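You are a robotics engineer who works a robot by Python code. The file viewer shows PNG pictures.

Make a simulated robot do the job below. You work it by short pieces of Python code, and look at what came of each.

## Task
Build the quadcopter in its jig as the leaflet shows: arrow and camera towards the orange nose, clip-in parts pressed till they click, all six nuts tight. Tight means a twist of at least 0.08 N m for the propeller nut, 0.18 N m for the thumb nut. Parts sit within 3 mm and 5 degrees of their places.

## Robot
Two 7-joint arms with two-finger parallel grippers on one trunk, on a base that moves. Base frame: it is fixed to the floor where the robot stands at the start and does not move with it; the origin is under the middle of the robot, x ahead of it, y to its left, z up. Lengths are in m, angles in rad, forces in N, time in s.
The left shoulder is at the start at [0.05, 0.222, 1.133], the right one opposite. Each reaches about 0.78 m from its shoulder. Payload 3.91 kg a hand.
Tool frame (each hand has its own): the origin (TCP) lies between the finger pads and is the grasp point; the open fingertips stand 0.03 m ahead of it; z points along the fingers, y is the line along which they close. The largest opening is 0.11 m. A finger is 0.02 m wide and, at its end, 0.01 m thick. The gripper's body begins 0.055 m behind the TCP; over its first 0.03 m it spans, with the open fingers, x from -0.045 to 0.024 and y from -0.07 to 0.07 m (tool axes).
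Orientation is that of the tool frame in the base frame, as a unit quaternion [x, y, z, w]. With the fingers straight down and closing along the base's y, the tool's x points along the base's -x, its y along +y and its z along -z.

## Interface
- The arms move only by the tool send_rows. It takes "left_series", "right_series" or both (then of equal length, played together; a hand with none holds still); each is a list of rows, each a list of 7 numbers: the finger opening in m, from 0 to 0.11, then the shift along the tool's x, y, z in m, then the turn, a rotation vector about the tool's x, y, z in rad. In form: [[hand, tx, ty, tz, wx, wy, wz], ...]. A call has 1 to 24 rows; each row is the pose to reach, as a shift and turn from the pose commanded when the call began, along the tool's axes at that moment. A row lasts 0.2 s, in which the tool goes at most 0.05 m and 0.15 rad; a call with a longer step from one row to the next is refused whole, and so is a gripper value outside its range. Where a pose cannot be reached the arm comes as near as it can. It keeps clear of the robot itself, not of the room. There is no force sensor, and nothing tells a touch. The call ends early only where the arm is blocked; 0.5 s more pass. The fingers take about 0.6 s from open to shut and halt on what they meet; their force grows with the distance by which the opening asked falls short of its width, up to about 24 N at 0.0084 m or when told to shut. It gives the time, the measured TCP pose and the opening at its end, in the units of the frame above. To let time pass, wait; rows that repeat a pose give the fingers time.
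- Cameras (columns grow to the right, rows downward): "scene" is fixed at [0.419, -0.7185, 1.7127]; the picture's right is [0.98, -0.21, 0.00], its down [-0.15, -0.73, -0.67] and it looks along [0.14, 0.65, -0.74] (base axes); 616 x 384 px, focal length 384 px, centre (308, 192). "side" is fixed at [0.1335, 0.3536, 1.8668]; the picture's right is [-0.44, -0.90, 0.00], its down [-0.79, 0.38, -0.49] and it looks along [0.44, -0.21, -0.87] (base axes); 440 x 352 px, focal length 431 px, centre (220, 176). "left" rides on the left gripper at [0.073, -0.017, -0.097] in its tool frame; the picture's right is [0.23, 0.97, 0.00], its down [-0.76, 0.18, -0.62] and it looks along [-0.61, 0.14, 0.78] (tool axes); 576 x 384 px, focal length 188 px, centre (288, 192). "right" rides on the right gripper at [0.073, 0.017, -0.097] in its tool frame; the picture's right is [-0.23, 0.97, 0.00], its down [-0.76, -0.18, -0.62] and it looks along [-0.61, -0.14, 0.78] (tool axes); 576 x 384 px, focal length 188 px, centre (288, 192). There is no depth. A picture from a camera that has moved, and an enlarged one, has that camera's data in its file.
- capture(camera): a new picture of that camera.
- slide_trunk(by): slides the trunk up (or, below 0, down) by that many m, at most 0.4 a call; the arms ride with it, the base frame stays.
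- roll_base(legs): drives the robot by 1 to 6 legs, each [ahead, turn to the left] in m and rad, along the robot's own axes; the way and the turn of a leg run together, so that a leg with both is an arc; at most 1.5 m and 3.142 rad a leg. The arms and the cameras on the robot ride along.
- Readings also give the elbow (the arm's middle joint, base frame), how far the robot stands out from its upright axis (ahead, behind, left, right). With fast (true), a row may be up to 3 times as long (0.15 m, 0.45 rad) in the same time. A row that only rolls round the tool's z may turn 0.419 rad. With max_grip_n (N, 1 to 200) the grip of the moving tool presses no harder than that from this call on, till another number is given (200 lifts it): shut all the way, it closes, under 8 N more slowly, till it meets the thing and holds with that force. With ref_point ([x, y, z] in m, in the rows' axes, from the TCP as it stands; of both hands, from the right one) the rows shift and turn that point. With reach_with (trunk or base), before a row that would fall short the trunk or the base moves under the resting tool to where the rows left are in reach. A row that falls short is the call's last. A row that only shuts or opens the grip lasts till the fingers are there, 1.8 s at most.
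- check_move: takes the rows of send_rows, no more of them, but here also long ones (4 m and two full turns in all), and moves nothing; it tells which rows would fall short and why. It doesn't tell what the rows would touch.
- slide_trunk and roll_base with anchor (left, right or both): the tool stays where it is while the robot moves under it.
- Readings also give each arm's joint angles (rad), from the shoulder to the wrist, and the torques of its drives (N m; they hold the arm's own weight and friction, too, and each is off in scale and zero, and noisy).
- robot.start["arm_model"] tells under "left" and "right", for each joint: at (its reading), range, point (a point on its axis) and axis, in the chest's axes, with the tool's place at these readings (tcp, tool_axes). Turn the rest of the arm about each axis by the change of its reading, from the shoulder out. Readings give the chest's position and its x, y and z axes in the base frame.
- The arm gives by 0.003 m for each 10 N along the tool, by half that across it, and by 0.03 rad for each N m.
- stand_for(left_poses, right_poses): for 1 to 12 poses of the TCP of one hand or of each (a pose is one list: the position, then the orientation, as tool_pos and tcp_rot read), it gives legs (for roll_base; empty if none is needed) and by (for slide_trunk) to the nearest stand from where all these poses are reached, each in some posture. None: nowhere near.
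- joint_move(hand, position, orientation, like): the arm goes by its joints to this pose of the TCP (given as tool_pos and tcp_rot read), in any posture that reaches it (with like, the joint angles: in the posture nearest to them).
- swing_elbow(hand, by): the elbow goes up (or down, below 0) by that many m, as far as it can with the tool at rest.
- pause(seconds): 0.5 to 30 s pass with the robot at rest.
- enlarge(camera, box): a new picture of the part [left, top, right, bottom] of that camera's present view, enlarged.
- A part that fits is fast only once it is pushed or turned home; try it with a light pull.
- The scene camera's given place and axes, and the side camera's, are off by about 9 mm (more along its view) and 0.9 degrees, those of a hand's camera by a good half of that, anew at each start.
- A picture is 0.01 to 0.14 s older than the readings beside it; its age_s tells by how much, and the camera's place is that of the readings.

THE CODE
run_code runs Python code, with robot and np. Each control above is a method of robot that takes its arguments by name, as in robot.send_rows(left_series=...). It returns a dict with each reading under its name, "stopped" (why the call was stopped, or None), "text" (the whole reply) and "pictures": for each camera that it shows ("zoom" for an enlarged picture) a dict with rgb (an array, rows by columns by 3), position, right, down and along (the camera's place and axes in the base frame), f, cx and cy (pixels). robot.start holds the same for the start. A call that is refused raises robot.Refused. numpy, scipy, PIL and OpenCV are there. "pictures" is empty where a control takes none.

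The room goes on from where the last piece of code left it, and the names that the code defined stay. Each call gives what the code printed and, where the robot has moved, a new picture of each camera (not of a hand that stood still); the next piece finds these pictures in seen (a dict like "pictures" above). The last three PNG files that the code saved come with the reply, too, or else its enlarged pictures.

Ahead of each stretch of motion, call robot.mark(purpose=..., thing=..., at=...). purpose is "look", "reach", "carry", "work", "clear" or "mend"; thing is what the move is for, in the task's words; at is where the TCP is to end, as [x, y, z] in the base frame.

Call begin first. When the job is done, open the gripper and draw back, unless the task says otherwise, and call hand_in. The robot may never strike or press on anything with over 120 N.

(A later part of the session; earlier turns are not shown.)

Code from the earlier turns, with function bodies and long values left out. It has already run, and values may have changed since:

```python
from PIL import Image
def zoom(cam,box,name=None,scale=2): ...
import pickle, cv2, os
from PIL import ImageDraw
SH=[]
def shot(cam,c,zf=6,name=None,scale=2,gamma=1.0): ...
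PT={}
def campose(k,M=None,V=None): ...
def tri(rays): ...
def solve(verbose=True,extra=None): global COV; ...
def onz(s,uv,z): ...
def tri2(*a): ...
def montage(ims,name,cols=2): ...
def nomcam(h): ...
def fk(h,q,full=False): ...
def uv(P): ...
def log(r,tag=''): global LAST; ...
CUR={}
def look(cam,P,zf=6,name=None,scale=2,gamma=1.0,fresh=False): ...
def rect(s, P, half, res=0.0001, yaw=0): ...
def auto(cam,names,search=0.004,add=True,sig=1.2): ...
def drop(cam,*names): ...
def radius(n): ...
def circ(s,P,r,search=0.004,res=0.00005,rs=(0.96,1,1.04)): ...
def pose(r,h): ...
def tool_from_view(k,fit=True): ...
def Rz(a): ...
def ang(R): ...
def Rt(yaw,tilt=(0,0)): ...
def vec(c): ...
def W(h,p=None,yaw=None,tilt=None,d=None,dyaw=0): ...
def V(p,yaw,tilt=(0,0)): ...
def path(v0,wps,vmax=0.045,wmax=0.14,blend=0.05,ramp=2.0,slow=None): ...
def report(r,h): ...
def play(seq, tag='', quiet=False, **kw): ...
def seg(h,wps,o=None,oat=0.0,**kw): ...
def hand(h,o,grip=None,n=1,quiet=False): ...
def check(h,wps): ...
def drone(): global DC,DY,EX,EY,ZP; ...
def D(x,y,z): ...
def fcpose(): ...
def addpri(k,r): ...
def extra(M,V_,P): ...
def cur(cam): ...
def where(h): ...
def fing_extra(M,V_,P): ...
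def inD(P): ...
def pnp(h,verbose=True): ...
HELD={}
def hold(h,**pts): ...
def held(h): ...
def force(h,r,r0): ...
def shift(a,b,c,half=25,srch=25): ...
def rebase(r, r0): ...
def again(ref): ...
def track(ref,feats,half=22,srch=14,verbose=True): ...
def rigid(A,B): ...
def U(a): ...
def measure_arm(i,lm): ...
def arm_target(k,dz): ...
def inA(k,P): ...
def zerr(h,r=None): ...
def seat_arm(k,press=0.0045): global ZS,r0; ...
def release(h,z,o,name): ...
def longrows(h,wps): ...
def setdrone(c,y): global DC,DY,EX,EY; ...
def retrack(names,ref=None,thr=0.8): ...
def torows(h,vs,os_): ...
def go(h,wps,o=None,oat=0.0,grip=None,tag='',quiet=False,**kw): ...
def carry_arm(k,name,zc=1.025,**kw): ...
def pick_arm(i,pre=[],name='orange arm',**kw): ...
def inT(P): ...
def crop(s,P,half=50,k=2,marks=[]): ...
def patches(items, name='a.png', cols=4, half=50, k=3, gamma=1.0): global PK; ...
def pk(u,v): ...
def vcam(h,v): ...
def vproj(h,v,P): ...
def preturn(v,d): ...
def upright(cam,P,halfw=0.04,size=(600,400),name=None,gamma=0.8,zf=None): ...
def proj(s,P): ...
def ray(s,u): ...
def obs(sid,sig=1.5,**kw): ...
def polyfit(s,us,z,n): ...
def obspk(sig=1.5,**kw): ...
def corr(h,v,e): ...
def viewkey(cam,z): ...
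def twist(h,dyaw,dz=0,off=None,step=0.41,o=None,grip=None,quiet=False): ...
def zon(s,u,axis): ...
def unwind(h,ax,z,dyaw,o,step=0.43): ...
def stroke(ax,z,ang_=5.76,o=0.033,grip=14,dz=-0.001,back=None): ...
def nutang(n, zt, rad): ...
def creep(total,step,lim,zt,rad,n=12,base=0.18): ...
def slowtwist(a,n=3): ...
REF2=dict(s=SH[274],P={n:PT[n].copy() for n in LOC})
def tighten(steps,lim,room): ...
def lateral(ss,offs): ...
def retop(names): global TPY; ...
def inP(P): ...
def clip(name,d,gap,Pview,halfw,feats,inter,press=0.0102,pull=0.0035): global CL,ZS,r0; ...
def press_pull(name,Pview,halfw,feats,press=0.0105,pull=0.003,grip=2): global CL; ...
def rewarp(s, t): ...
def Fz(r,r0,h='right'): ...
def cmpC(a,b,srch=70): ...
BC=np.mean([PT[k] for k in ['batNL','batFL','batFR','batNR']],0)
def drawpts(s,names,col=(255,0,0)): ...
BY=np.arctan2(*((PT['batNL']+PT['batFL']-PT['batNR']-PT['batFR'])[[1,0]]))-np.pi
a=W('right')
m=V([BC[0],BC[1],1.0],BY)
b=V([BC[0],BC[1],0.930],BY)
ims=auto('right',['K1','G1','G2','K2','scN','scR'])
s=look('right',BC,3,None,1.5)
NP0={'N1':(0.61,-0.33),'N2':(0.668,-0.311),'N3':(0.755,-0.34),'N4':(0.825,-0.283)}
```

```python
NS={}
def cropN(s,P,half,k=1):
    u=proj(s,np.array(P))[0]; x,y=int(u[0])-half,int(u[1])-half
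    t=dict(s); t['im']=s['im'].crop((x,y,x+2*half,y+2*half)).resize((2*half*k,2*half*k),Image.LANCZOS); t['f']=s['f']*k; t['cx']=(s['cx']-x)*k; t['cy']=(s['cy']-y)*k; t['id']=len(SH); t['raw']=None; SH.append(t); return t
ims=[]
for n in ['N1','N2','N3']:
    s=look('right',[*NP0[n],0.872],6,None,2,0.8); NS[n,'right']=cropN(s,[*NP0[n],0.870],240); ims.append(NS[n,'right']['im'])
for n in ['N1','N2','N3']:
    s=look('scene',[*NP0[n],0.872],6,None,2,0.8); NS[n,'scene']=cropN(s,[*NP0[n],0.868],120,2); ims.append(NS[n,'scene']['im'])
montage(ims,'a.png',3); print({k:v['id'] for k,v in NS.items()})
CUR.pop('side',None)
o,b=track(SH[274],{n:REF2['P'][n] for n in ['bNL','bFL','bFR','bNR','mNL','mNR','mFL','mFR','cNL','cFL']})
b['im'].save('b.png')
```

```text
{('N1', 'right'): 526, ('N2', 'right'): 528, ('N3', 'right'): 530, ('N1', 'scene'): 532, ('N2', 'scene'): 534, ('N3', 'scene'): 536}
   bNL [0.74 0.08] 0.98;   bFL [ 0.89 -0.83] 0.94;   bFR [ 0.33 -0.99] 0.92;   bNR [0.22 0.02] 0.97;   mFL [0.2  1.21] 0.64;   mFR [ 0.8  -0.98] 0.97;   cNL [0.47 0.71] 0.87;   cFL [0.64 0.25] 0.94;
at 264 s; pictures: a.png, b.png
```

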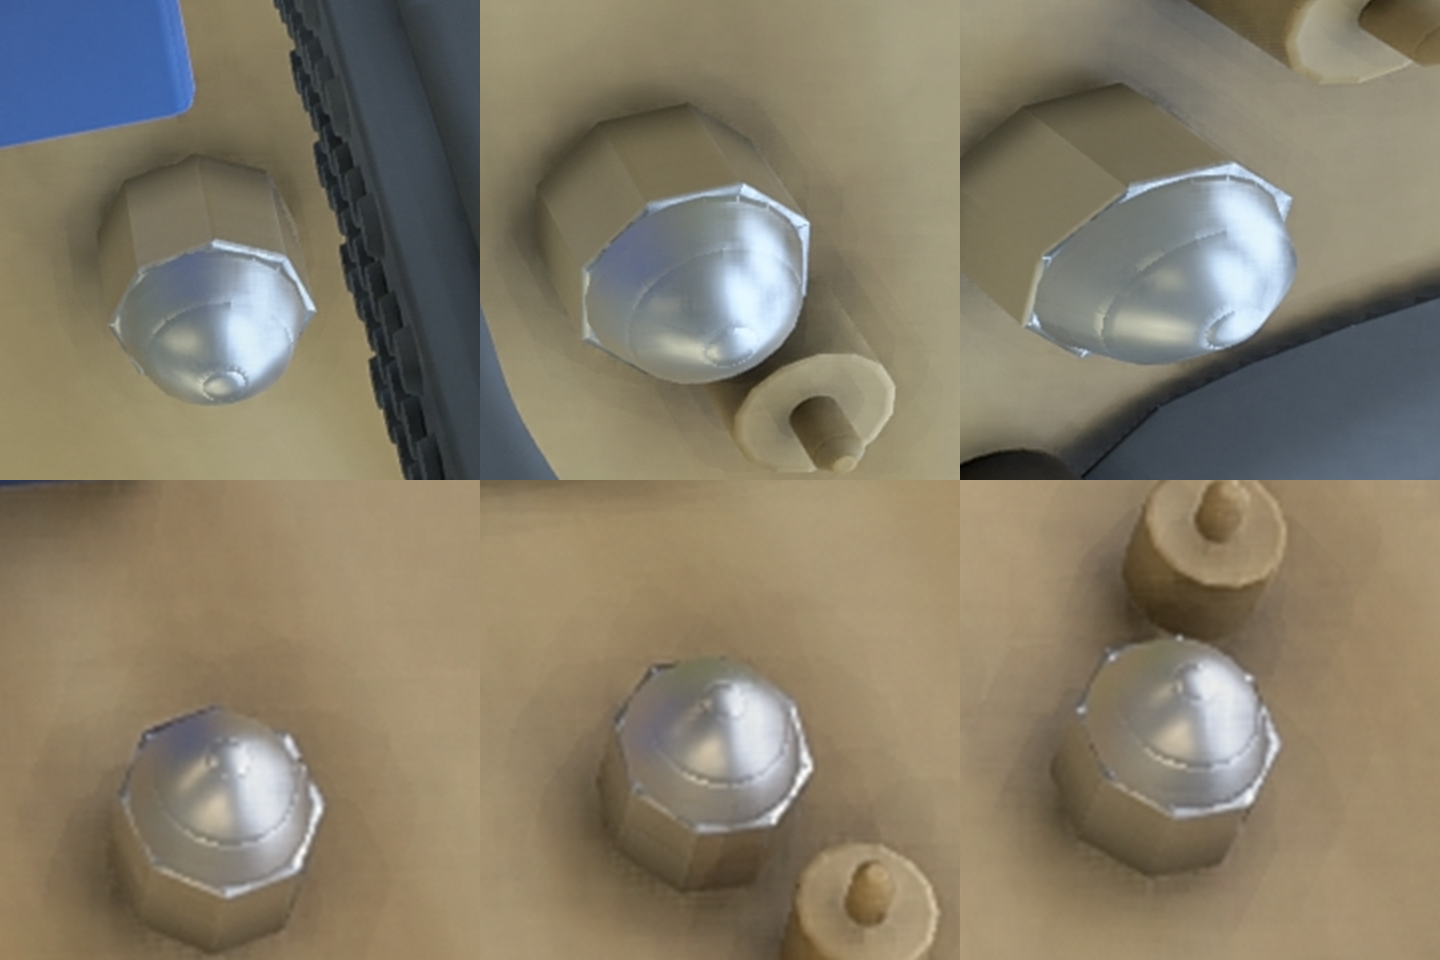

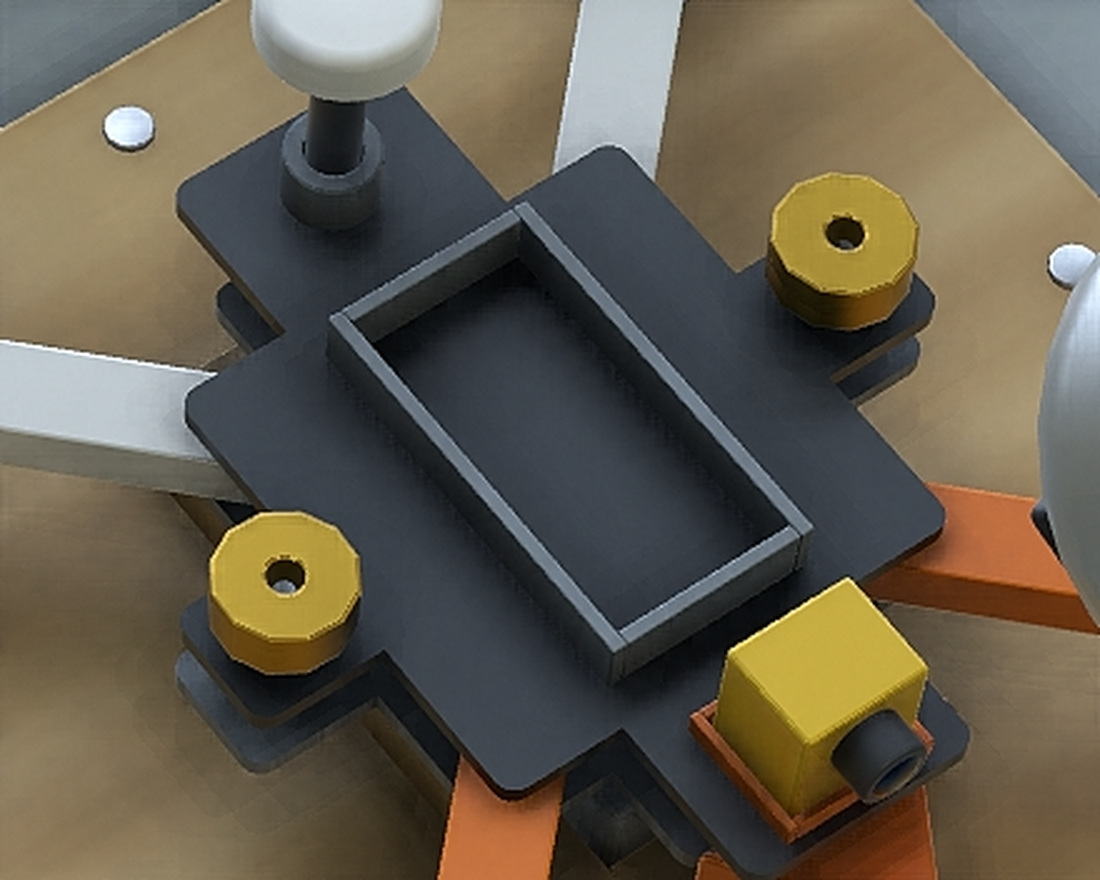

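```python
NU={'N1':dict(r=526,s=532,ar=(224,383),as_=(227,277),cr=[(110,324),(139,270),(213,240),(287,256),(315,309)],cs=[(119,318),(155,392),(227,416),(298,391),(324,326),(142,256)]),
'N2':dict(r=528,s=534,ar=(249,346),as_=(249,225),cr=[(103,337),(103,270),(168,203),(263,184),(328,224),(326,294)],cs=[(136,253),(156,317),(218,352),(295,345),(332,288),(317,225),(174,186)]),
'N3':dict(r=530,s=536,ar=(268,328),as_=(233,204),cr=[(124,357),(63,322),(84,256),(167,188),(272,163),(331,200)],cs=[(118,232),(147,302),(214,336),(289,325),(320,263),(220,156),(150,172)])}
for n,d in NU.items():
    print(n,tri2((d['r'],d['ar']),(d['s'],d['as_'])))
    for z in (0.869,0.8705,0.872): print('  ',z,polyfit(SH[d['r']],d['cr'],z,8),polyfit(SH[d['s']],d['cs'],z,8))
retop(['bNL','bFL','bFR','bNR','cFL','mFR'])
TC=np.mean([PT[k] for k in ['bNL','bFL','bFR','bNR']],0); print('tray',TC,TPY)
b=V([BC[0]+0.0003,BC[1]-0.0006,0.9032],BY+0.001)
r=go('right',[b],vmax=0.02,slow=(0.004,0.006),quiet=True); r=hand('right',0.0,grip=200)
ims=auto('right',['G2','K2']); e=pnp('right')
hold('right',**{k:PT[k] for k in ['batNL','batFL','batFR','batNR']})
s=look('right',BC,2.5,None,1.5); drawpts(s,['batNL','batFL','batFR','batNR']).save('a.png'); sBat=s
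print(HELD['right'])
```

```text
N1 (array([ 0.6051, -0.3384,  0.8792]), array([1.2, 1.2]))
   0.869 (array([ 0.6053, -0.3397,  0.869 ]), np.float64(0.009934995385916957), np.float64(0.17477965754170283)) (array([ 0.6054, -0.3382,  0.869 ]), np.float64(0.009951035923960717), np.float64(0.18067260072103877))
   0.8705 (array([ 0.6054, -0.3382,  0.8705]), np.float64(0.009840125183138745), np.float64(0.17477965754145336)) (array([ 0.6051, -0.3388,  0.8705]), np.float64(0.009933298141729994), np.float64(0.18067260072075775))
   0.872 (array([ 0.6055, -0.3367,  0.872 ]), np.float64(0.009745254980340031), np.float64(0.17477965754195324)) (array([ 0.6048, -0.3395,  0.872 ]), np.float64(0.009915560359498381), np.float64(0.18067260072084218))
N2 (array([ 0.6657, -0.3148,  0.8789]), array([3.7, 2.8]))
   0.869 (array([ 0.666 , -0.3155,  0.869 ]), np.float64(0.009991315523430811), np.float64(0.7170652020253079)) (array([ 0.6661, -0.3139,  0.869 ]), np.float64(0.009931944339821563), np.float64(0.7334486669455208))
   0.8705 (array([ 0.6656, -0.3142,  0.8705]), np.float64(0.009895907514370148), np.float64(0.7170652020253088)) (array([ 0.6656, -0.3146,  0.8705]), np.float64(0.009914240588455843), np.float64(0.7334486669455904))
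   0.872 (array([ 0.6651, -0.313 ,  0.872 ]), np.float64(0.009800499505303081), np.float64(0.7170652020256822)) (array([ 0.6652, -0.3153,  0.872 ]), np.float64(0.00989653683709101), np.float64(0.7334486669456095))
N3 (array([ 0.7512, -0.3411,  0.8793]), array([0.6, 0.4]))
   0.869 (array([ 0.7528, -0.3424,  0.869 ]), np.float64(0.01000140575558371), np.float64(0.780879098252186)) (array([ 0.7522, -0.3406,  0.869 ]), np.float64(0.009913717786577594), np.float64(0.001649570993959515))
   0.8705 (array([ 0.7515, -0.3409,  0.8705]), np.float64(0.009905901393951708), np.float64(0.7808790982519849)) (array([ 0.7516, -0.3412,  0.8705]), np.float64(0.009896046524152461), np.float64(0.0016495709941374836))
   0.872 (array([ 0.7502, -0.3393,  0.872 ]), np.float64(0.009810397032314951), np.float64(0.7808790982521121)) (array([ 0.751 , -0.3419,  0.872 ]), np.float64(0.009878375261729456), np.float64(0.0016495709941060643))
   bNL [0.74 0.08] 0.98;   bFL [ 0.89 -0.83] 0.94;   bFR [ 0.32 -0.99] 0.92;   bNR [0.21 0.03] 0.97;   cFL [0.64 0.25] 0.94;   mFR [ 0.8  -0.98] 0.97;
8.89014233858433
tray [0.6076 0.0022 0.9235] 0.15516225477924506
right t 265.7 cmd [ 0.5965 -0.2601  0.9032] yaw -1.662 open 0.0356 chest z 1.1608 stopped None
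   err mm [-0.4  0.9  0.9] fk [-0.8 -0.9  0.5] | mrad [-5.5  3.1 -3.7] fk [-5.8  2.1 -1. ]
   q [1.155, 1.588, -1.396, 2.033, -1.676, 1.358, -0.648] tq [6.21, 3.11, 7.56, -1.49, -0.19, -0.04, 0.17]
pnp {'G2': 0.0, 'K2': 0.1}
right true [ 0.5963 -0.2595  0.9044] true-cmd mm/mrad [-0.2  0.6  1.2 -4.5  2.6 -1.9]
{'batNL': array([ 0.0362, -0.0174,  0.0153]), 'batFL': array([0.0363, 0.0172, 0.0152]), 'batFR': array([-0.0361,  0.0173,  0.0155]), 'batNR': array([-0.036 , -0.0173,  0.0156])}
at 266 s; pictures: scene, right, side, a.png
```

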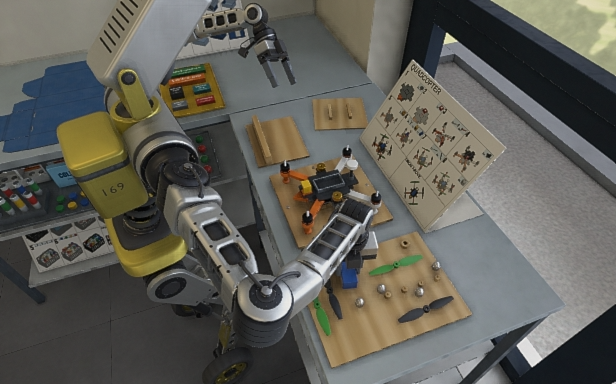

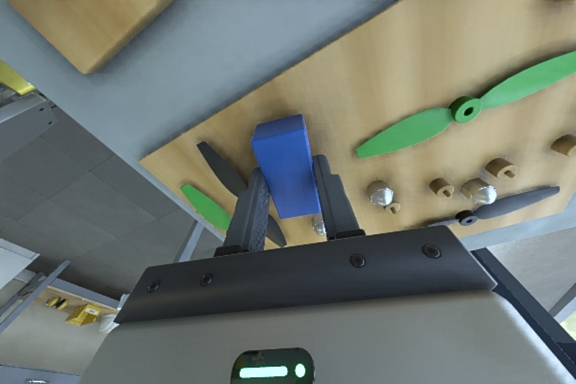

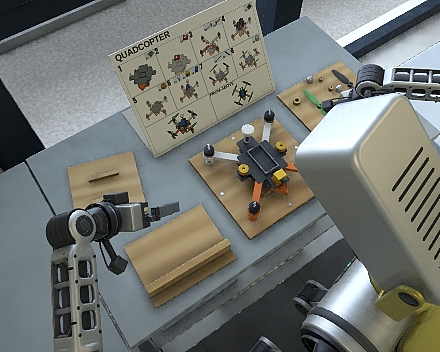

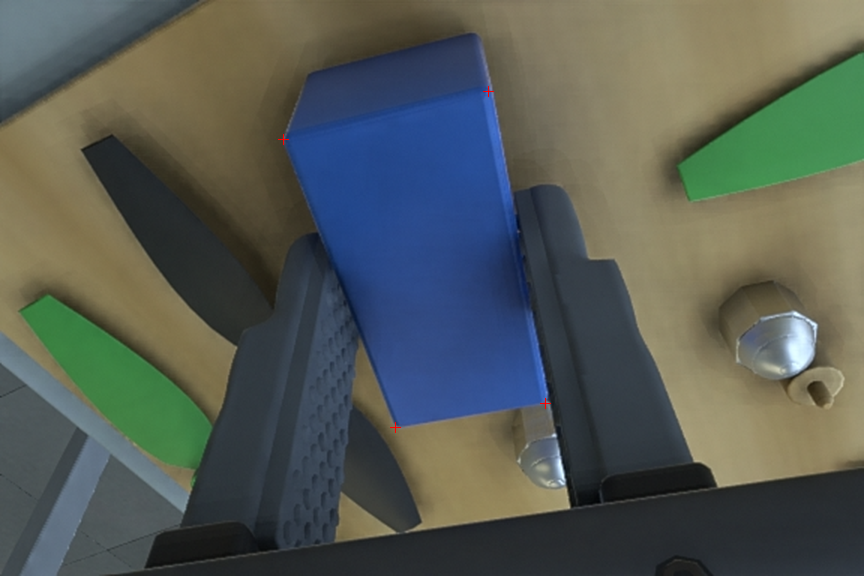

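```python
PT['N1']=np.array([0.6053,-0.3385,0.8703]); PT['N2']=np.array([0.6656,-0.3144,0.8703]); PT['N3']=np.array([0.7516,-0.3411,0.8703]); NA={'N1':0.178,'N2':0.725,'N3':0.784}
robot.mark(purpose='carry',thing='battery',at=[TC[0],TC[1],0.958])
a=W('right'); a[2]=1.012
m1=V([0.602,-0.12,1.018],TPY-0.6); m=V([TC[0]-0.0008,TC[1]-0.0003,1.012],TPY+0.002); b=m.copy(); b[2]=0.9722
r=go('right',[a,m1,m,b],wmax=0.25,blend=0.03,slow=(0.008,0.008)); r0=r
ims=auto('right',['scN','scL','scR','scF']); montage(ims,'c.png',4)
CUR.pop('left',None)
s1=upright('left',[TC[0],TC[1]+0.018,0.926],0.055,(1200,600),'a.png',0.7)
s2=look('right',TC+Rz(TPY)@[-0.037,0,0.002],4,'b.png',2,0.7)
```

```text
right t 269.1 cmd [0.6068 0.0019 0.9722] yaw 0.157 open 0.0356 chest z 1.167 stopped None
   err mm [-0.2  0.3  1.4] fk [1.9 0.3 2.2] | mrad [-4.  -0.3 -3. ] fk [-3.  -2.2 -0.1]
   q [1.414, 0.77, -1.381, 1.85, -1.66, 1.681, -1.861] tq [12.24, -0.53, 8.43, -1.73, -0.1, 0.03, 0.2]
shot 549 left a.png
shot 550 right b.png
at 269 s; pictures: scene, right, side, c.png, a.png, b.png
```

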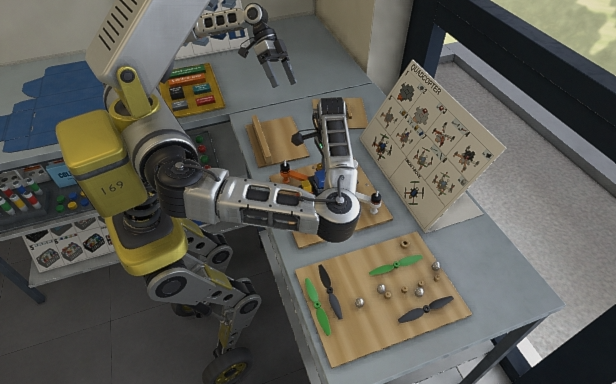

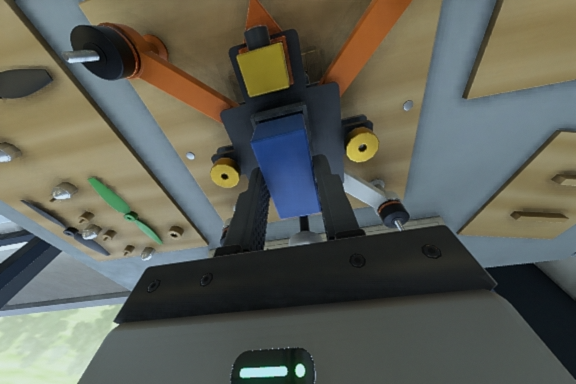

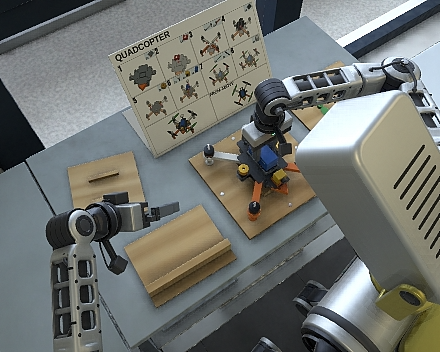

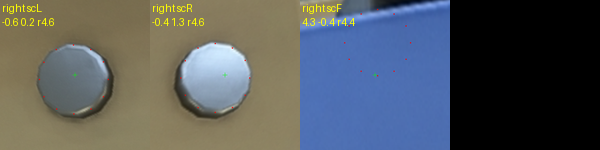

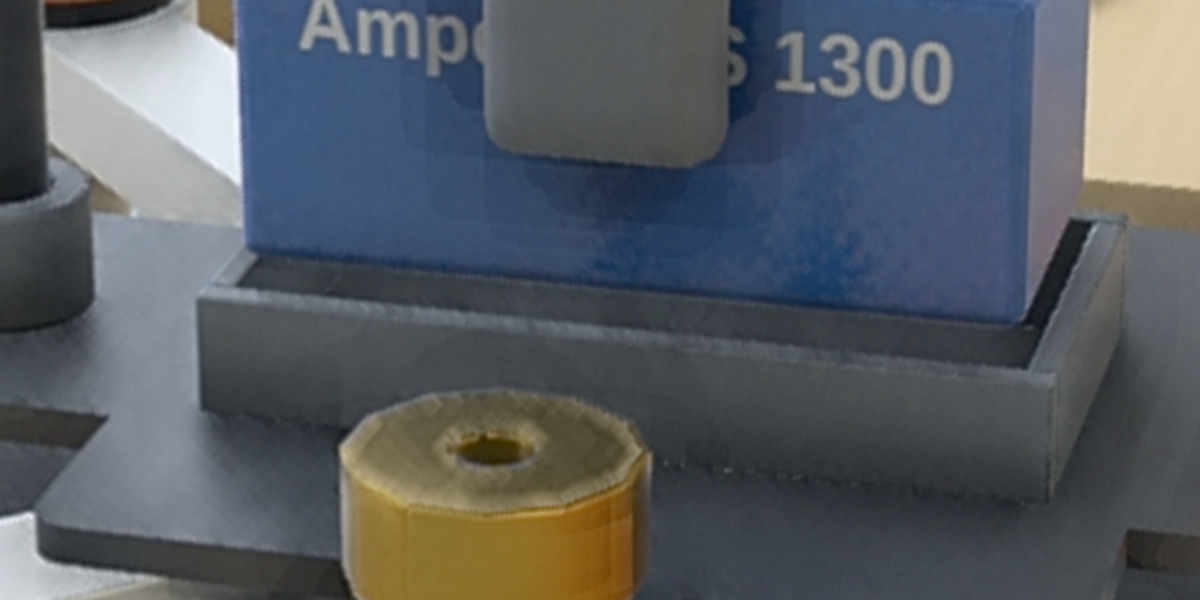

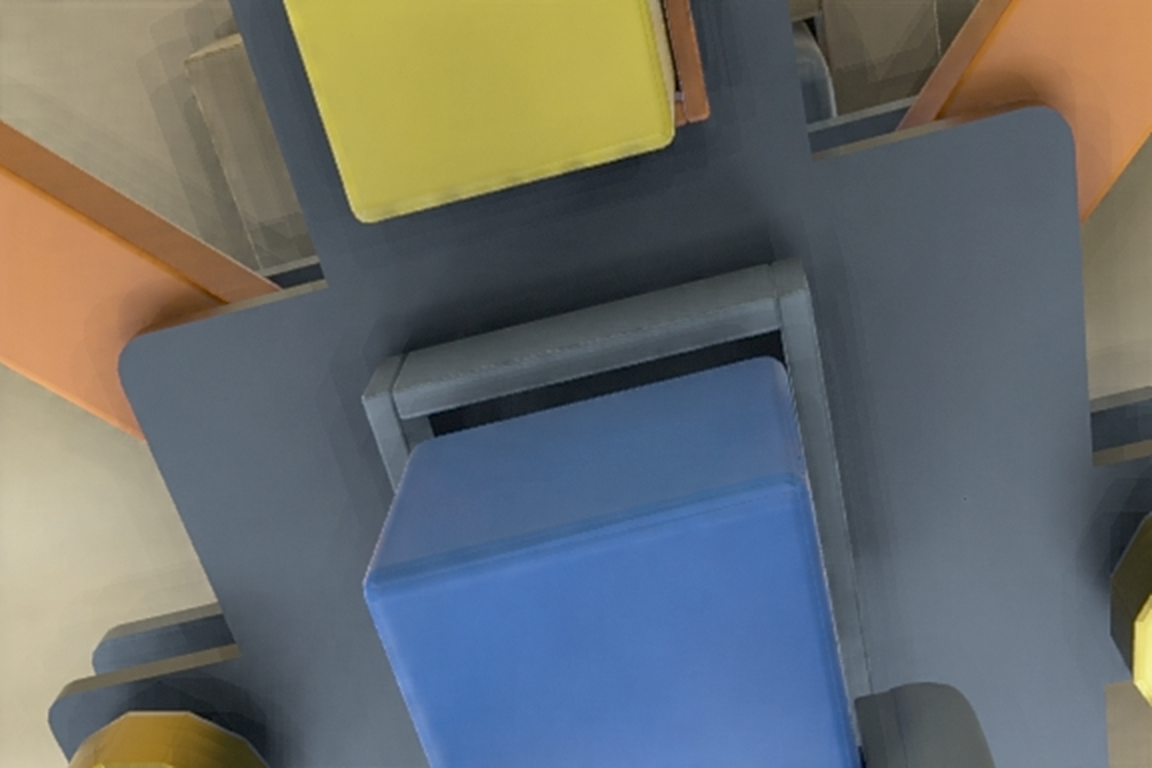

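```python
drop('right','scF'); e=pnp('right'); H=held('right'); zb=np.mean([H[k][2] for k in H])-0.0313; print('bottom',zb)
loc=lambda P:np.round(1000*(Rz(-TPY)@(np.array(P)-TC)),1)
print({k:loc(v) for k,v in H.items()})
print('right: tray',[loc(onz(s2,u,0.9235)) for u in[(430,414),(779,329)]],'bat',[loc(onz(s2,u,zb)) for u in[(413,443),(781,354)]])
print('left: tray',[loc(onz(s1,u,0.9235)) for u in[(240,287),(1032,368)]],'bat',[loc(onz(s1,u,zb)) for u in[(245,248),(1024,324)]])
CUR.pop('side',None); s3=upright('side',TC,0.05,(900,900),'a.png',0.7)
```

```text
pnp {'scL': 0.1, 'scR': 0.1}
right true [0.6081 0.0027 0.9735] true-cmd mm/mrad [ 1.2  0.8  1.3 -3.4 -1.3 -0.6]
bottom 0.9267614316826294
{'batNL': array([-35.7, -17. ,  34.7]), 'batFL': array([-35.8,  17.5,  34.7]), 'batFR': array([36.6, 17.7, 34.4]), 'batNR': array([ 36.6, -16.9,  34.5])}
right: tray [array([-37.3, -15.5,   0. ]), array([-37.2,  18.2,   0. ])] bat [array([-36. , -17.2,   3.3]), array([-36. ,  18. ,   3.3])]
left: tray [array([37.6, 17.6,  0. ]), array([-37.4,  17.5,   0. ])] bat [array([37.6, 15.9,  3.3]), array([-36.2,  15.3,   3.3])]
shot 553 side a.png
at 269 s; pictures: a.png
```

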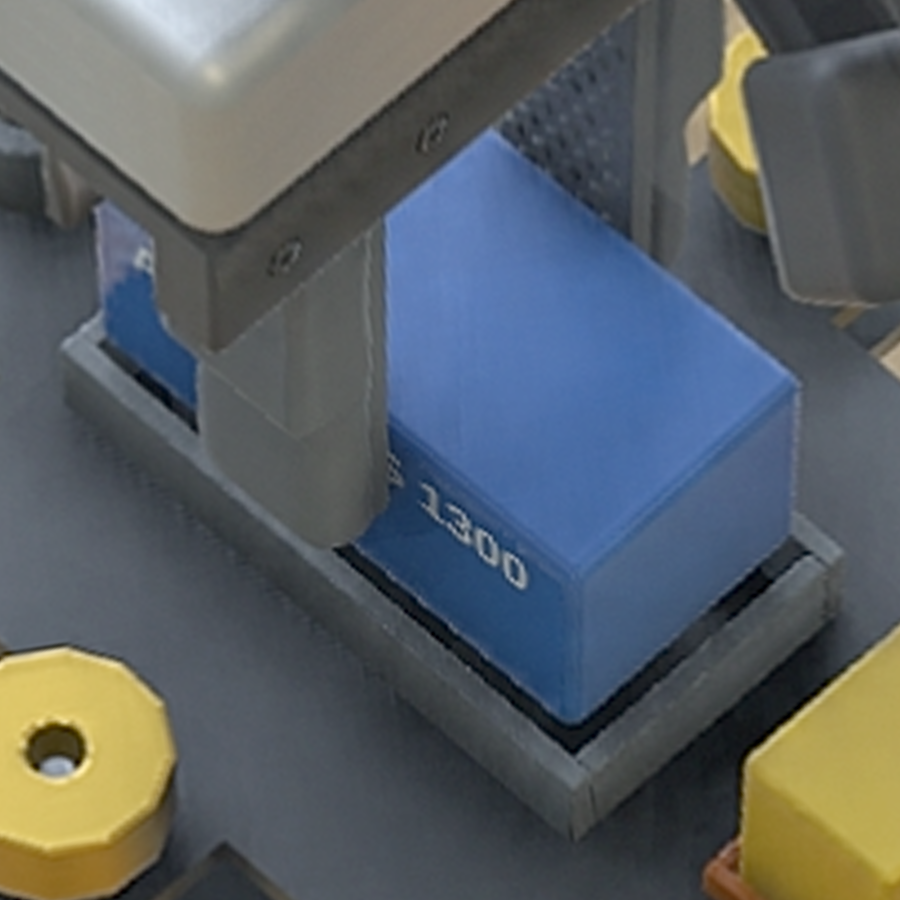

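```python
d=Rz(TPY)@[-0.00045,-0.00045,0]
a=W('right',d=d); a[2]=0.9705; b=a.copy(); b[2]=0.9645
r=go('right',[a,b],vmax=0.004,blend=0.001); force('right',r,r0)
Pb=TC+Rz(TPY)@[-0.025,0.018,0.008]
if zerr('right')<0.003:
    b[2]=0.9578; r=go('right',[b],vmax=0.004); force('right',r,r0)
CUR.pop('left',None); sB0=upright('left',Pb,0.035,(900,700),'a.png',0.7)
```

```text
right t 270.1 cmd [0.6065 0.0014 0.9645] yaw 0.157 open 0.0356 chest z 1.167 stopped None
   err mm [ 1.1 -1.1  1.5] fk [1.7 0.3 1.7] | mrad [-2.1  1.8 -3. ] fk [-1.5 -0.9 -3.6]
   q [1.398, 0.773, -1.388, 1.852, -1.674, 1.665, -1.859] tq [12.19, -0.74, 7.99, -1.69, -0.14, -0.02, 0.1]
   push by hand N [ 0.2  0.3 -0.9] dtq [-0.05 -0.21 -0.44  0.04 -0.04 -0.05 -0.1 ]
right t 271.1 cmd [0.6065 0.0014 0.9578] yaw 0.157 open 0.0356 chest z 1.1671 stopped None
   err mm [0.2 0.1 1.7] fk [1.6 0.1 2.6] | mrad [-2.1  1.8 -3. ] fk [-3.2 -0.1 -3.6]
   q [1.388, 0.773, -1.395, 1.85, -1.684, 1.655, -1.861] tq [11.31, -0.54, 7.21, -1.62, -0.31, -0.17, 0.11]
   push by hand N [ 1.1  0.9 -3.9] dtq [-0.93 -0.01 -1.22  0.11 -0.21 -0.2  -0.09]
shot 556 left a.png
at 271 s; pictures: scene, right, side, a.png
```

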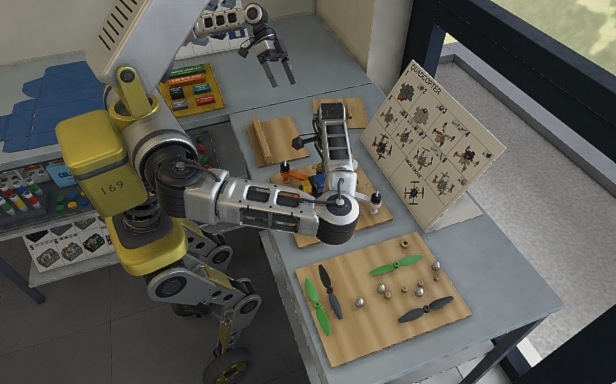

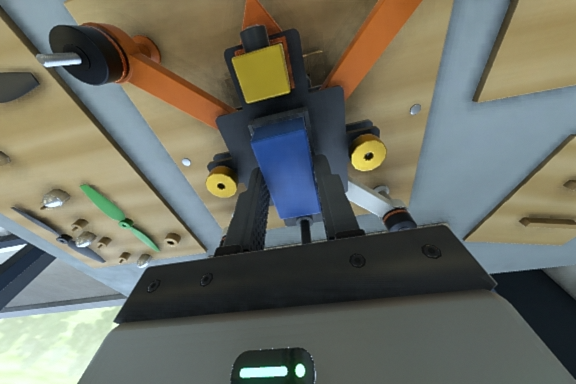

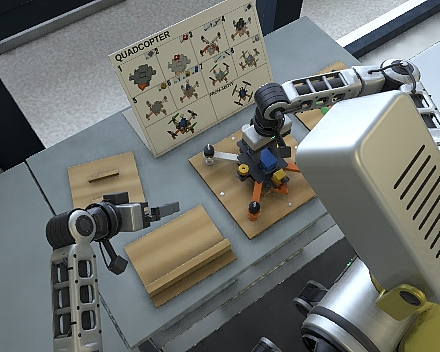

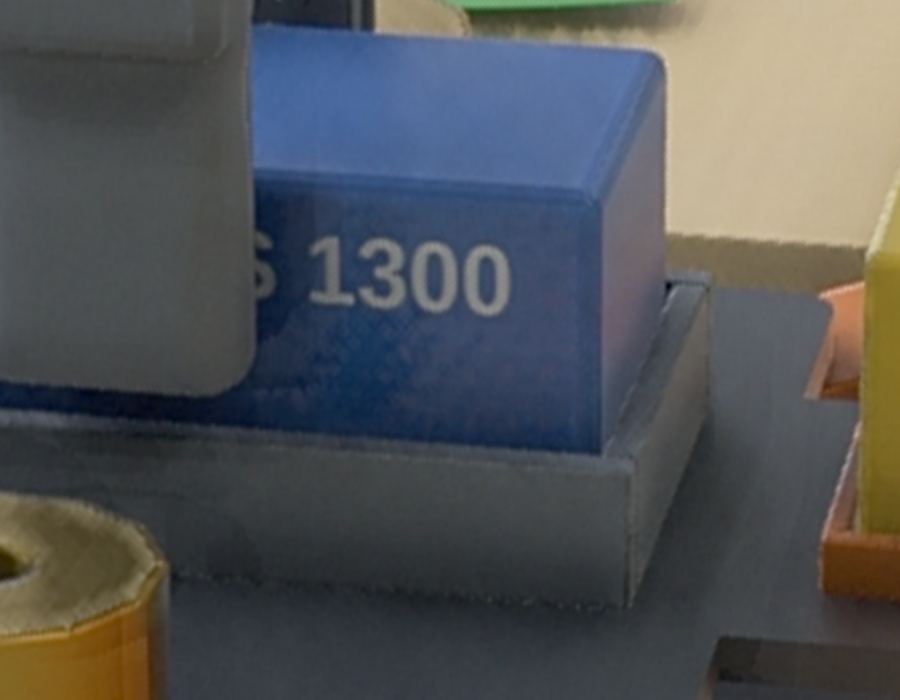

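```python
robot.mark(purpose='work',thing='battery',at=[TC[0],TC[1],0.957])
b=W('right'); b[2]=0.9462
r=go('right',[b],vmax=0.004,grip=200); force('right',r,r0)
def cmpB(a,b):
    o={}
    for nm,c in dict(text=(430,278),tray=(628,590),tray2=(620,465),finger=(235,380)).items():
        try: o[nm]=shift(a,b,c,20,50 if nm in('text','finger') else 25)
        except Exception as e: o[nm]=None
    print(o); print('sunk mm',(o['text'][1]-o['tray'][1])/11.6)
CUR.pop('left',None); sB1=upright('left',Pb,0.035,(900,700),None,0.7); cmpB(sB0,sB1)
montage([sB0['im'],sB1['im']],'a.png',2)
```

```text
right t 272.3 cmd [0.6065 0.0014 0.9462] yaw 0.157 open 0.0356 chest z 1.1664 stopped None
   err mm [ 0.9  0.3 13.8] fk [ 1.6  1.9 12. ] | mrad [ 0.5 -6.  -3. ] fk [-0.3 -5.6 -2.4]
   q [1.382, 0.771, -1.395, 1.847, -1.693, 1.649, -1.864] tq [4.48, -1.12, 1.85, -2.22, -0.57, -0.88, 0.12]
   push by hand N [  3.    4.3 -23.7] dtq [-7.76 -0.59 -6.58 -0.49 -0.47 -0.91 -0.08]
{'text': array([10.13, -5.81,  1.  ]), 'tray': array([ 12.8 , -22.08,   0.9 ]), 'tray2': array([ 12.14, -16.42,   0.66]), 'finger': array([10.05, -6.87,  0.99])}
sunk mm 1.4025862068965518
at 272 s; pictures: scene, side, a.png
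```

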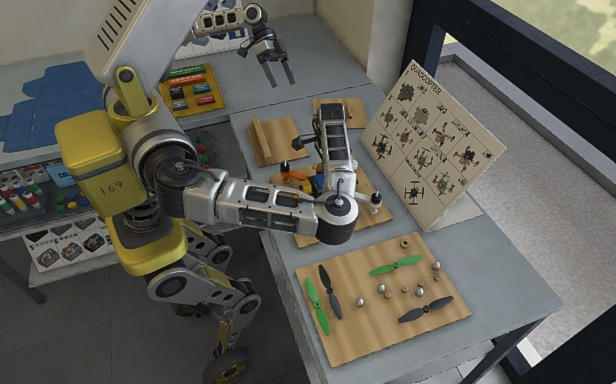

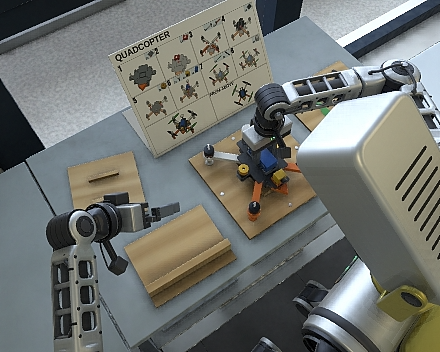

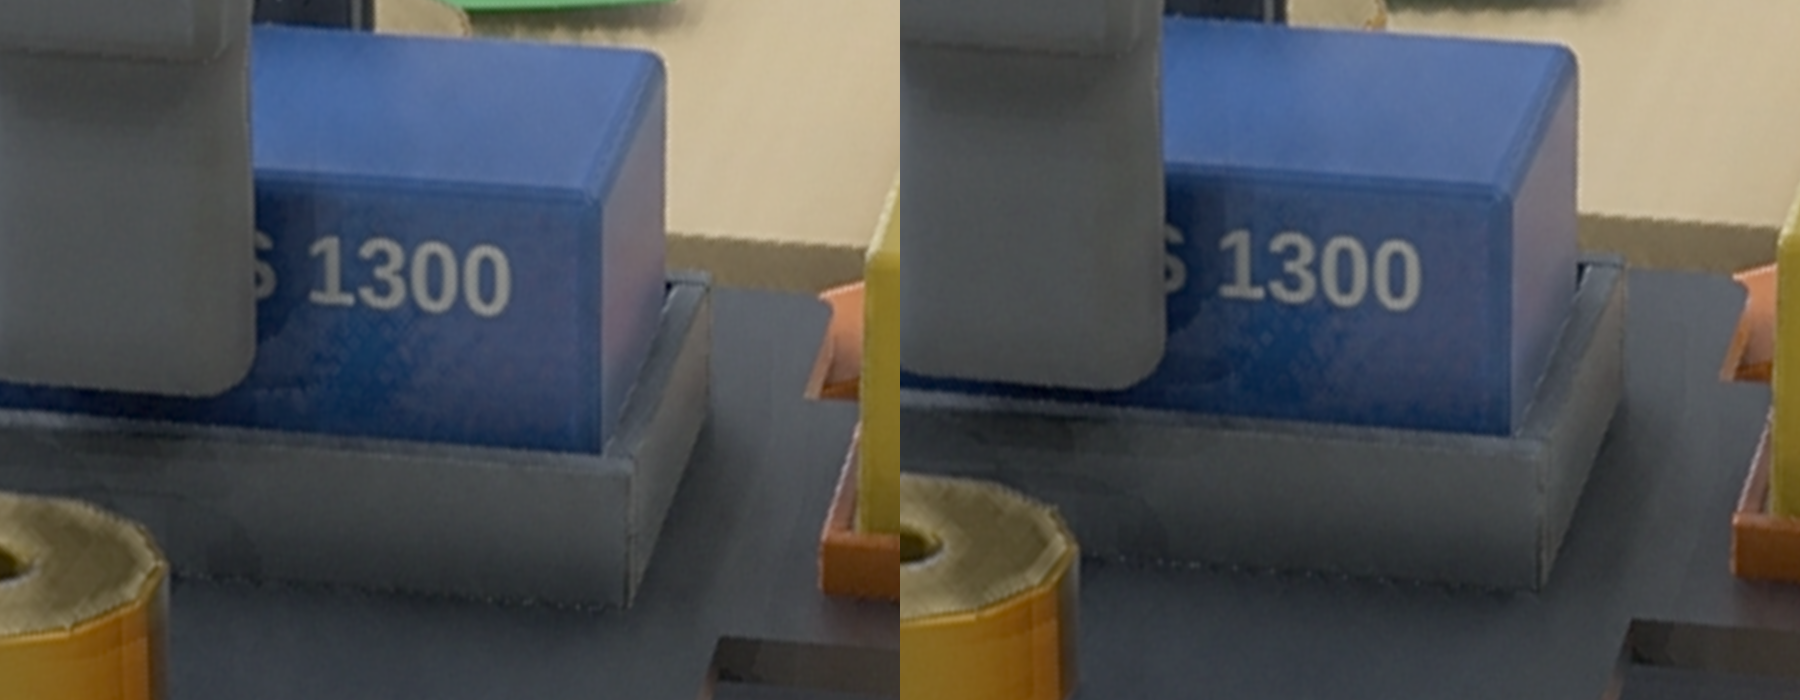

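```python
b=W('right'); b[2]=0.9550
r=go('right',[b],vmax=0.004,grip=200); force('right',r,r0)
v=W('right'); b[2]=0.9598; vs=[v]*3+path(v,[b],vmax=0.0015)
r=play({'right':(vs,[0.0]*len(vs))},max_grip_n=1); force('right',r,r0)
def cmpB(a,b):
    o={}
    for nm,c in dict(text=(430,278),tray=(712,288),sock=(825,590),nut=(150,575),finger=(235,380)).items():
        try: o[nm]=shift(a,b,c,20,50 if nm in('text','finger') else 25)
        except Exception as e: o[nm]=None
    print(o); print('sunk mm',(o['text'][1]-o['sock'][1])/11.6)
CUR.pop('left',None); sB2=upright('left',Pb,0.035,(900,700),None,0.7); cmpB(sB0,sB1); cmpB(sB0,sB2)
montage([sB0['im'],sB2['im']],'a.png',2)
```

```text
right t 273.5 cmd [0.6065 0.0014 0.955 ] yaw 0.157 open 0.0356 chest z 1.1666 stopped None
   err mm [1.  0.3 5. ] fk [1.3 0.1 4.2] | mrad [ 2.5 -5.8 -3. ] fk [ 1.8 -5.8 -4.2]
   q [1.384, 0.777, -1.393, 1.854, -1.691, 1.649, -1.861] tq [10.96, 0.61, 6.34, -1.42, -0.13, 0.39, 0.16]
   push by hand N [-0.2 -2.1 -4.2] dtq [-1.28  1.14 -2.09  0.31 -0.03  0.36 -0.04]
right t 275.4 cmd [0.6065 0.0014 0.9598] yaw 0.157 open 0.0358 chest z 1.1667 stopped None
   err mm [1.  0.2 0.8] fk [0.7 0.  1.5] | mrad [-2.  -0.2  1. ] fk [-0.5 -1.9 -1.1]
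   q [1.388, 0.775, -1.391, 1.854, -1.684, 1.656, -1.862] tq [13.47, -0.23, 8.58, -1.61, -0.26, -0.03, 0.15]
   push by hand N [0.8 0.1 1.6] dtq [ 1.23  0.3   0.15  0.12 -0.16 -0.06 -0.05]
{'text': array([10.13, -5.81,  1.  ]), 'tray': array([13.97, 21.68,  0.65]), 'sock': array([ 12.73, -16.37,   0.97]), 'nut': array([ 10.56, -17.24,   0.8 ]), 'finger': array([10.05, -6.87,  0.99])}
sunk mm 0.9103448275862072
{'text': array([-8.77, -9.25,  0.99]), 'tray': array([ 13.14, -17.69,   0.7 ]), 'sock': array([ -7.41, -19.8 ,   0.98]), 'nut': array([ -5.91, -22.66,   0.91]), 'finger': array([ -0.94, -28.97,   0.99])}
sunk mm 0.9094827586206897
at 275 s; pictures: scene, side, a.png
```

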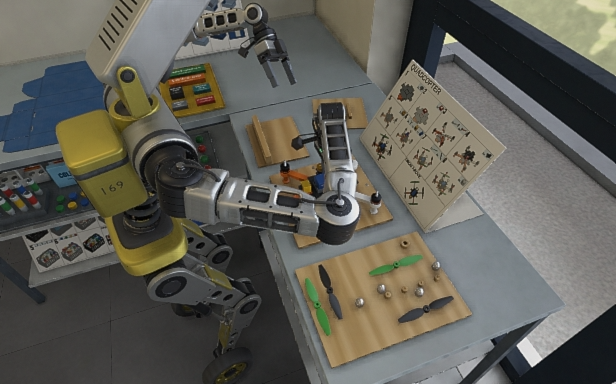

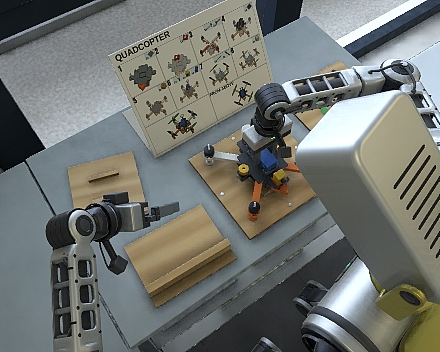

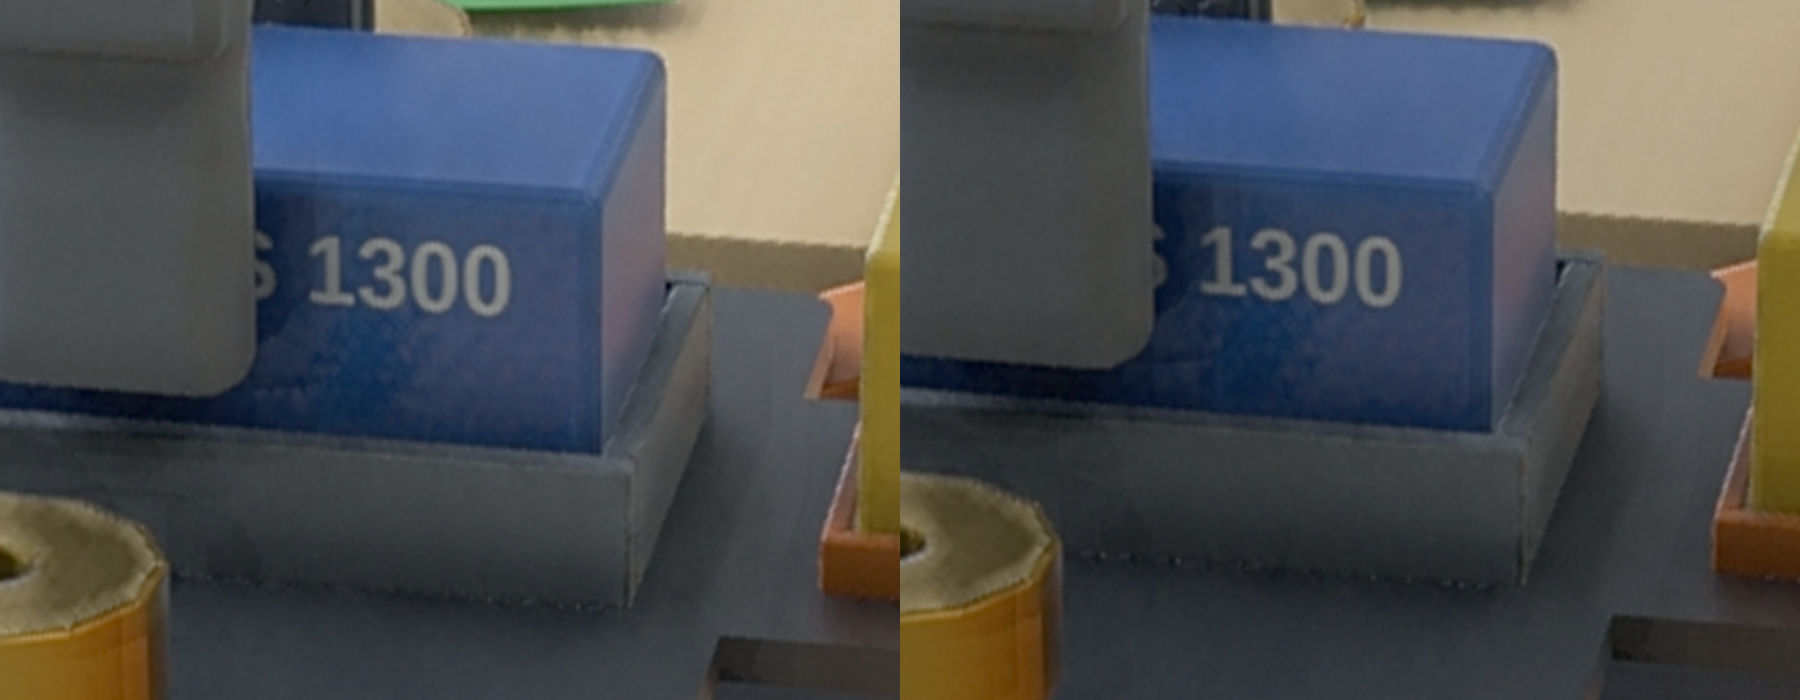

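```python
CUR.pop('scene',None); ims=[]; PA={}
for n in ['G1','K1','G2','K2']:
    s=look('scene',PT[n],4.5,None,2); P=PT[n].copy(); P[2]=0.8622
    a=rect(s,P,0.09,0.0003); s['im']=s['raw']=None
    f=a.astype(float); mask=((f[...,1]>f[...,0]*1.25) if n[0]=='G' else ((f.sum(2)<260)&(f[...,0]<f[...,2]*1.18))).astype(np.uint8)
    mask=cv2.morphologyEx(mask,cv2.MORPH_CLOSE,np.ones((7,7),np.uint8)); cv2.circle(mask,(300,300),22,1,-1)
    nl,lab=cv2.connectedComponents(mask); m=lab==lab[300,300]; yy,xx=np.nonzero(m); X=np.c_[-(yy-300),-(xx-300)]*0.0003
    rr=np.linalg.norm(X,axis=1); R_=rr.max(); sel=(rr>R_-0.008); w,v=np.linalg.eigh(np.cov(X.T)); an=np.arctan2(v[1,1],v[0,1])%np.pi
    u=np.array([np.cos(an),np.sin(an)]); t1=X[(X@u>0.066)].mean(0); t2=X[(X@u<-0.066)].mean(0); an2=np.arctan2(*(t1-t2)[::-1])%np.pi
    print(n,'pca',np.degrees(an),'tips',np.degrees(an2),'R',R_,'c',X.mean(0)*1000,(t1+t2)*500); PA[n]=an2
    im=Image.fromarray(a); d=ImageDraw.Draw(im); d.line([300-t1[1]/0.0003,300-t1[0]/0.0003,300-t2[1]/0.0003,300-t2[0]/0.0003],fill=(255,0,0)); ims.append(im)
montage(ims,'a.png',2)
```

```text
G1 pca 98.6649869314711 tips 98.56759802201418 R 0.07513787327307048 c [ 0.0614 -1.1901] [-0.2543 -0.0501]
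K1 pca 96.38955272778303 tips 96.47235223778372 R 0.07454320894622124 c [0.0166 0.0963] [ 0.1536 -0.1095]
G2 pca 8.816318146633705 tips 8.733693303911622 R 0.07507915822650117 c [2.8861 0.0838] [ 0.004  -0.2278]
K2 pca 11.983120860963597 tips 12.076933385524955 R 0.07489732972543146 c [-2.158 -0.6  ] [ 0.0978 -0.3687]
at 275 s; pictures: a.png
```

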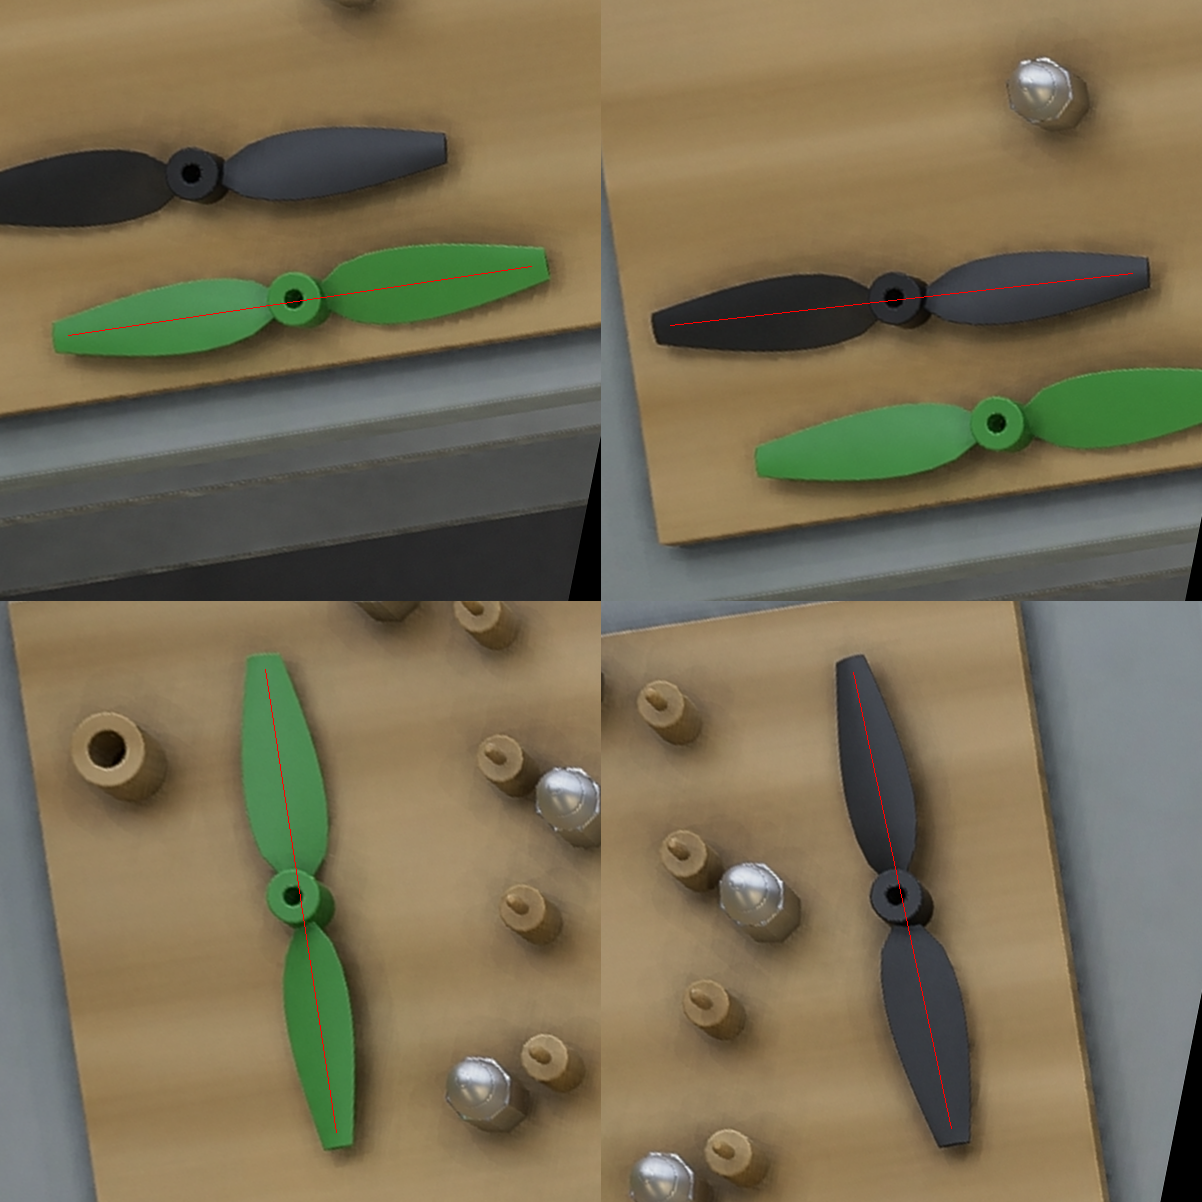

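```python
def reach_prop(n,yaw,zup,o0,name,mid=None):
    P=PT[n]; robot.mark(purpose='reach',thing=name,at=[P[0],P[1],0.889])
    a=W('right'); a[2]=zup; wps=[a]+([mid] if mid is not None else [])+[V([P[0],P[1],0.985],yaw),V([P[0],P[1],0.904],yaw)]
    vs=path(W('right'),wps,wmax=0.25,blend=0.035,slow=(0.008,0.012))
    k=next(i for i,v in enumerate(vs) if np.linalg.norm(v[:2]-a[:2])>0.03)
    return play({'right':(vs,[o0]*k+[0.028]*(len(vs)-k))},_long=True,fast=True,max_grip_n=200)
robot.mark(purpose='clear',thing='battery',at=[TC[0],TC[1],1.02])
hand('right',0.046,grip=200,quiet=True)
r=reach_prop('K1',PA['K1']-np.pi,1.025,0.046,'black propeller')
ims=auto('right',['K1','G2','K2']); montage(ims,'b.png',3); e=pnp('right')
CUR.pop('scene',None); CUR.pop('side',None); CUR.pop('left',None)
patches([(c,PT[n]) for c in('scene','side','left') for n in['mNL','mFL','mNR','mFR']],'a.png',4,half=60,k=3,gamma=0.8)
```

```text
right t 278.9 cmd [ 0.5439 -0.2937  0.904 ] yaw -1.458 open 0.0282 chest z 1.168 stopped None
   err mm [-0.9 -0.5 -0.2] fk [-0.2 -0.5 -0.7] | mrad [ 1.2  4.3 -2.6] fk [ 0.4  3.3 -3. ]
   q [1.237, 1.801, -1.573, 2.183, -1.698, 1.262, -0.906] tq [3.85, 1.81, 6.79, -1.56, -0.24, -0.02, 0.19]
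pnp {'K1': 0.2, 'G2': 0.1, 'K2': 0.2}
right true [ 0.5432 -0.2937  0.9036] true-cmd mm/mrad [-0.7 -0.  -0.4  1.2  4.1 -2.5]
at 279 s; pictures: scene, right, side, b.png, a.png
```

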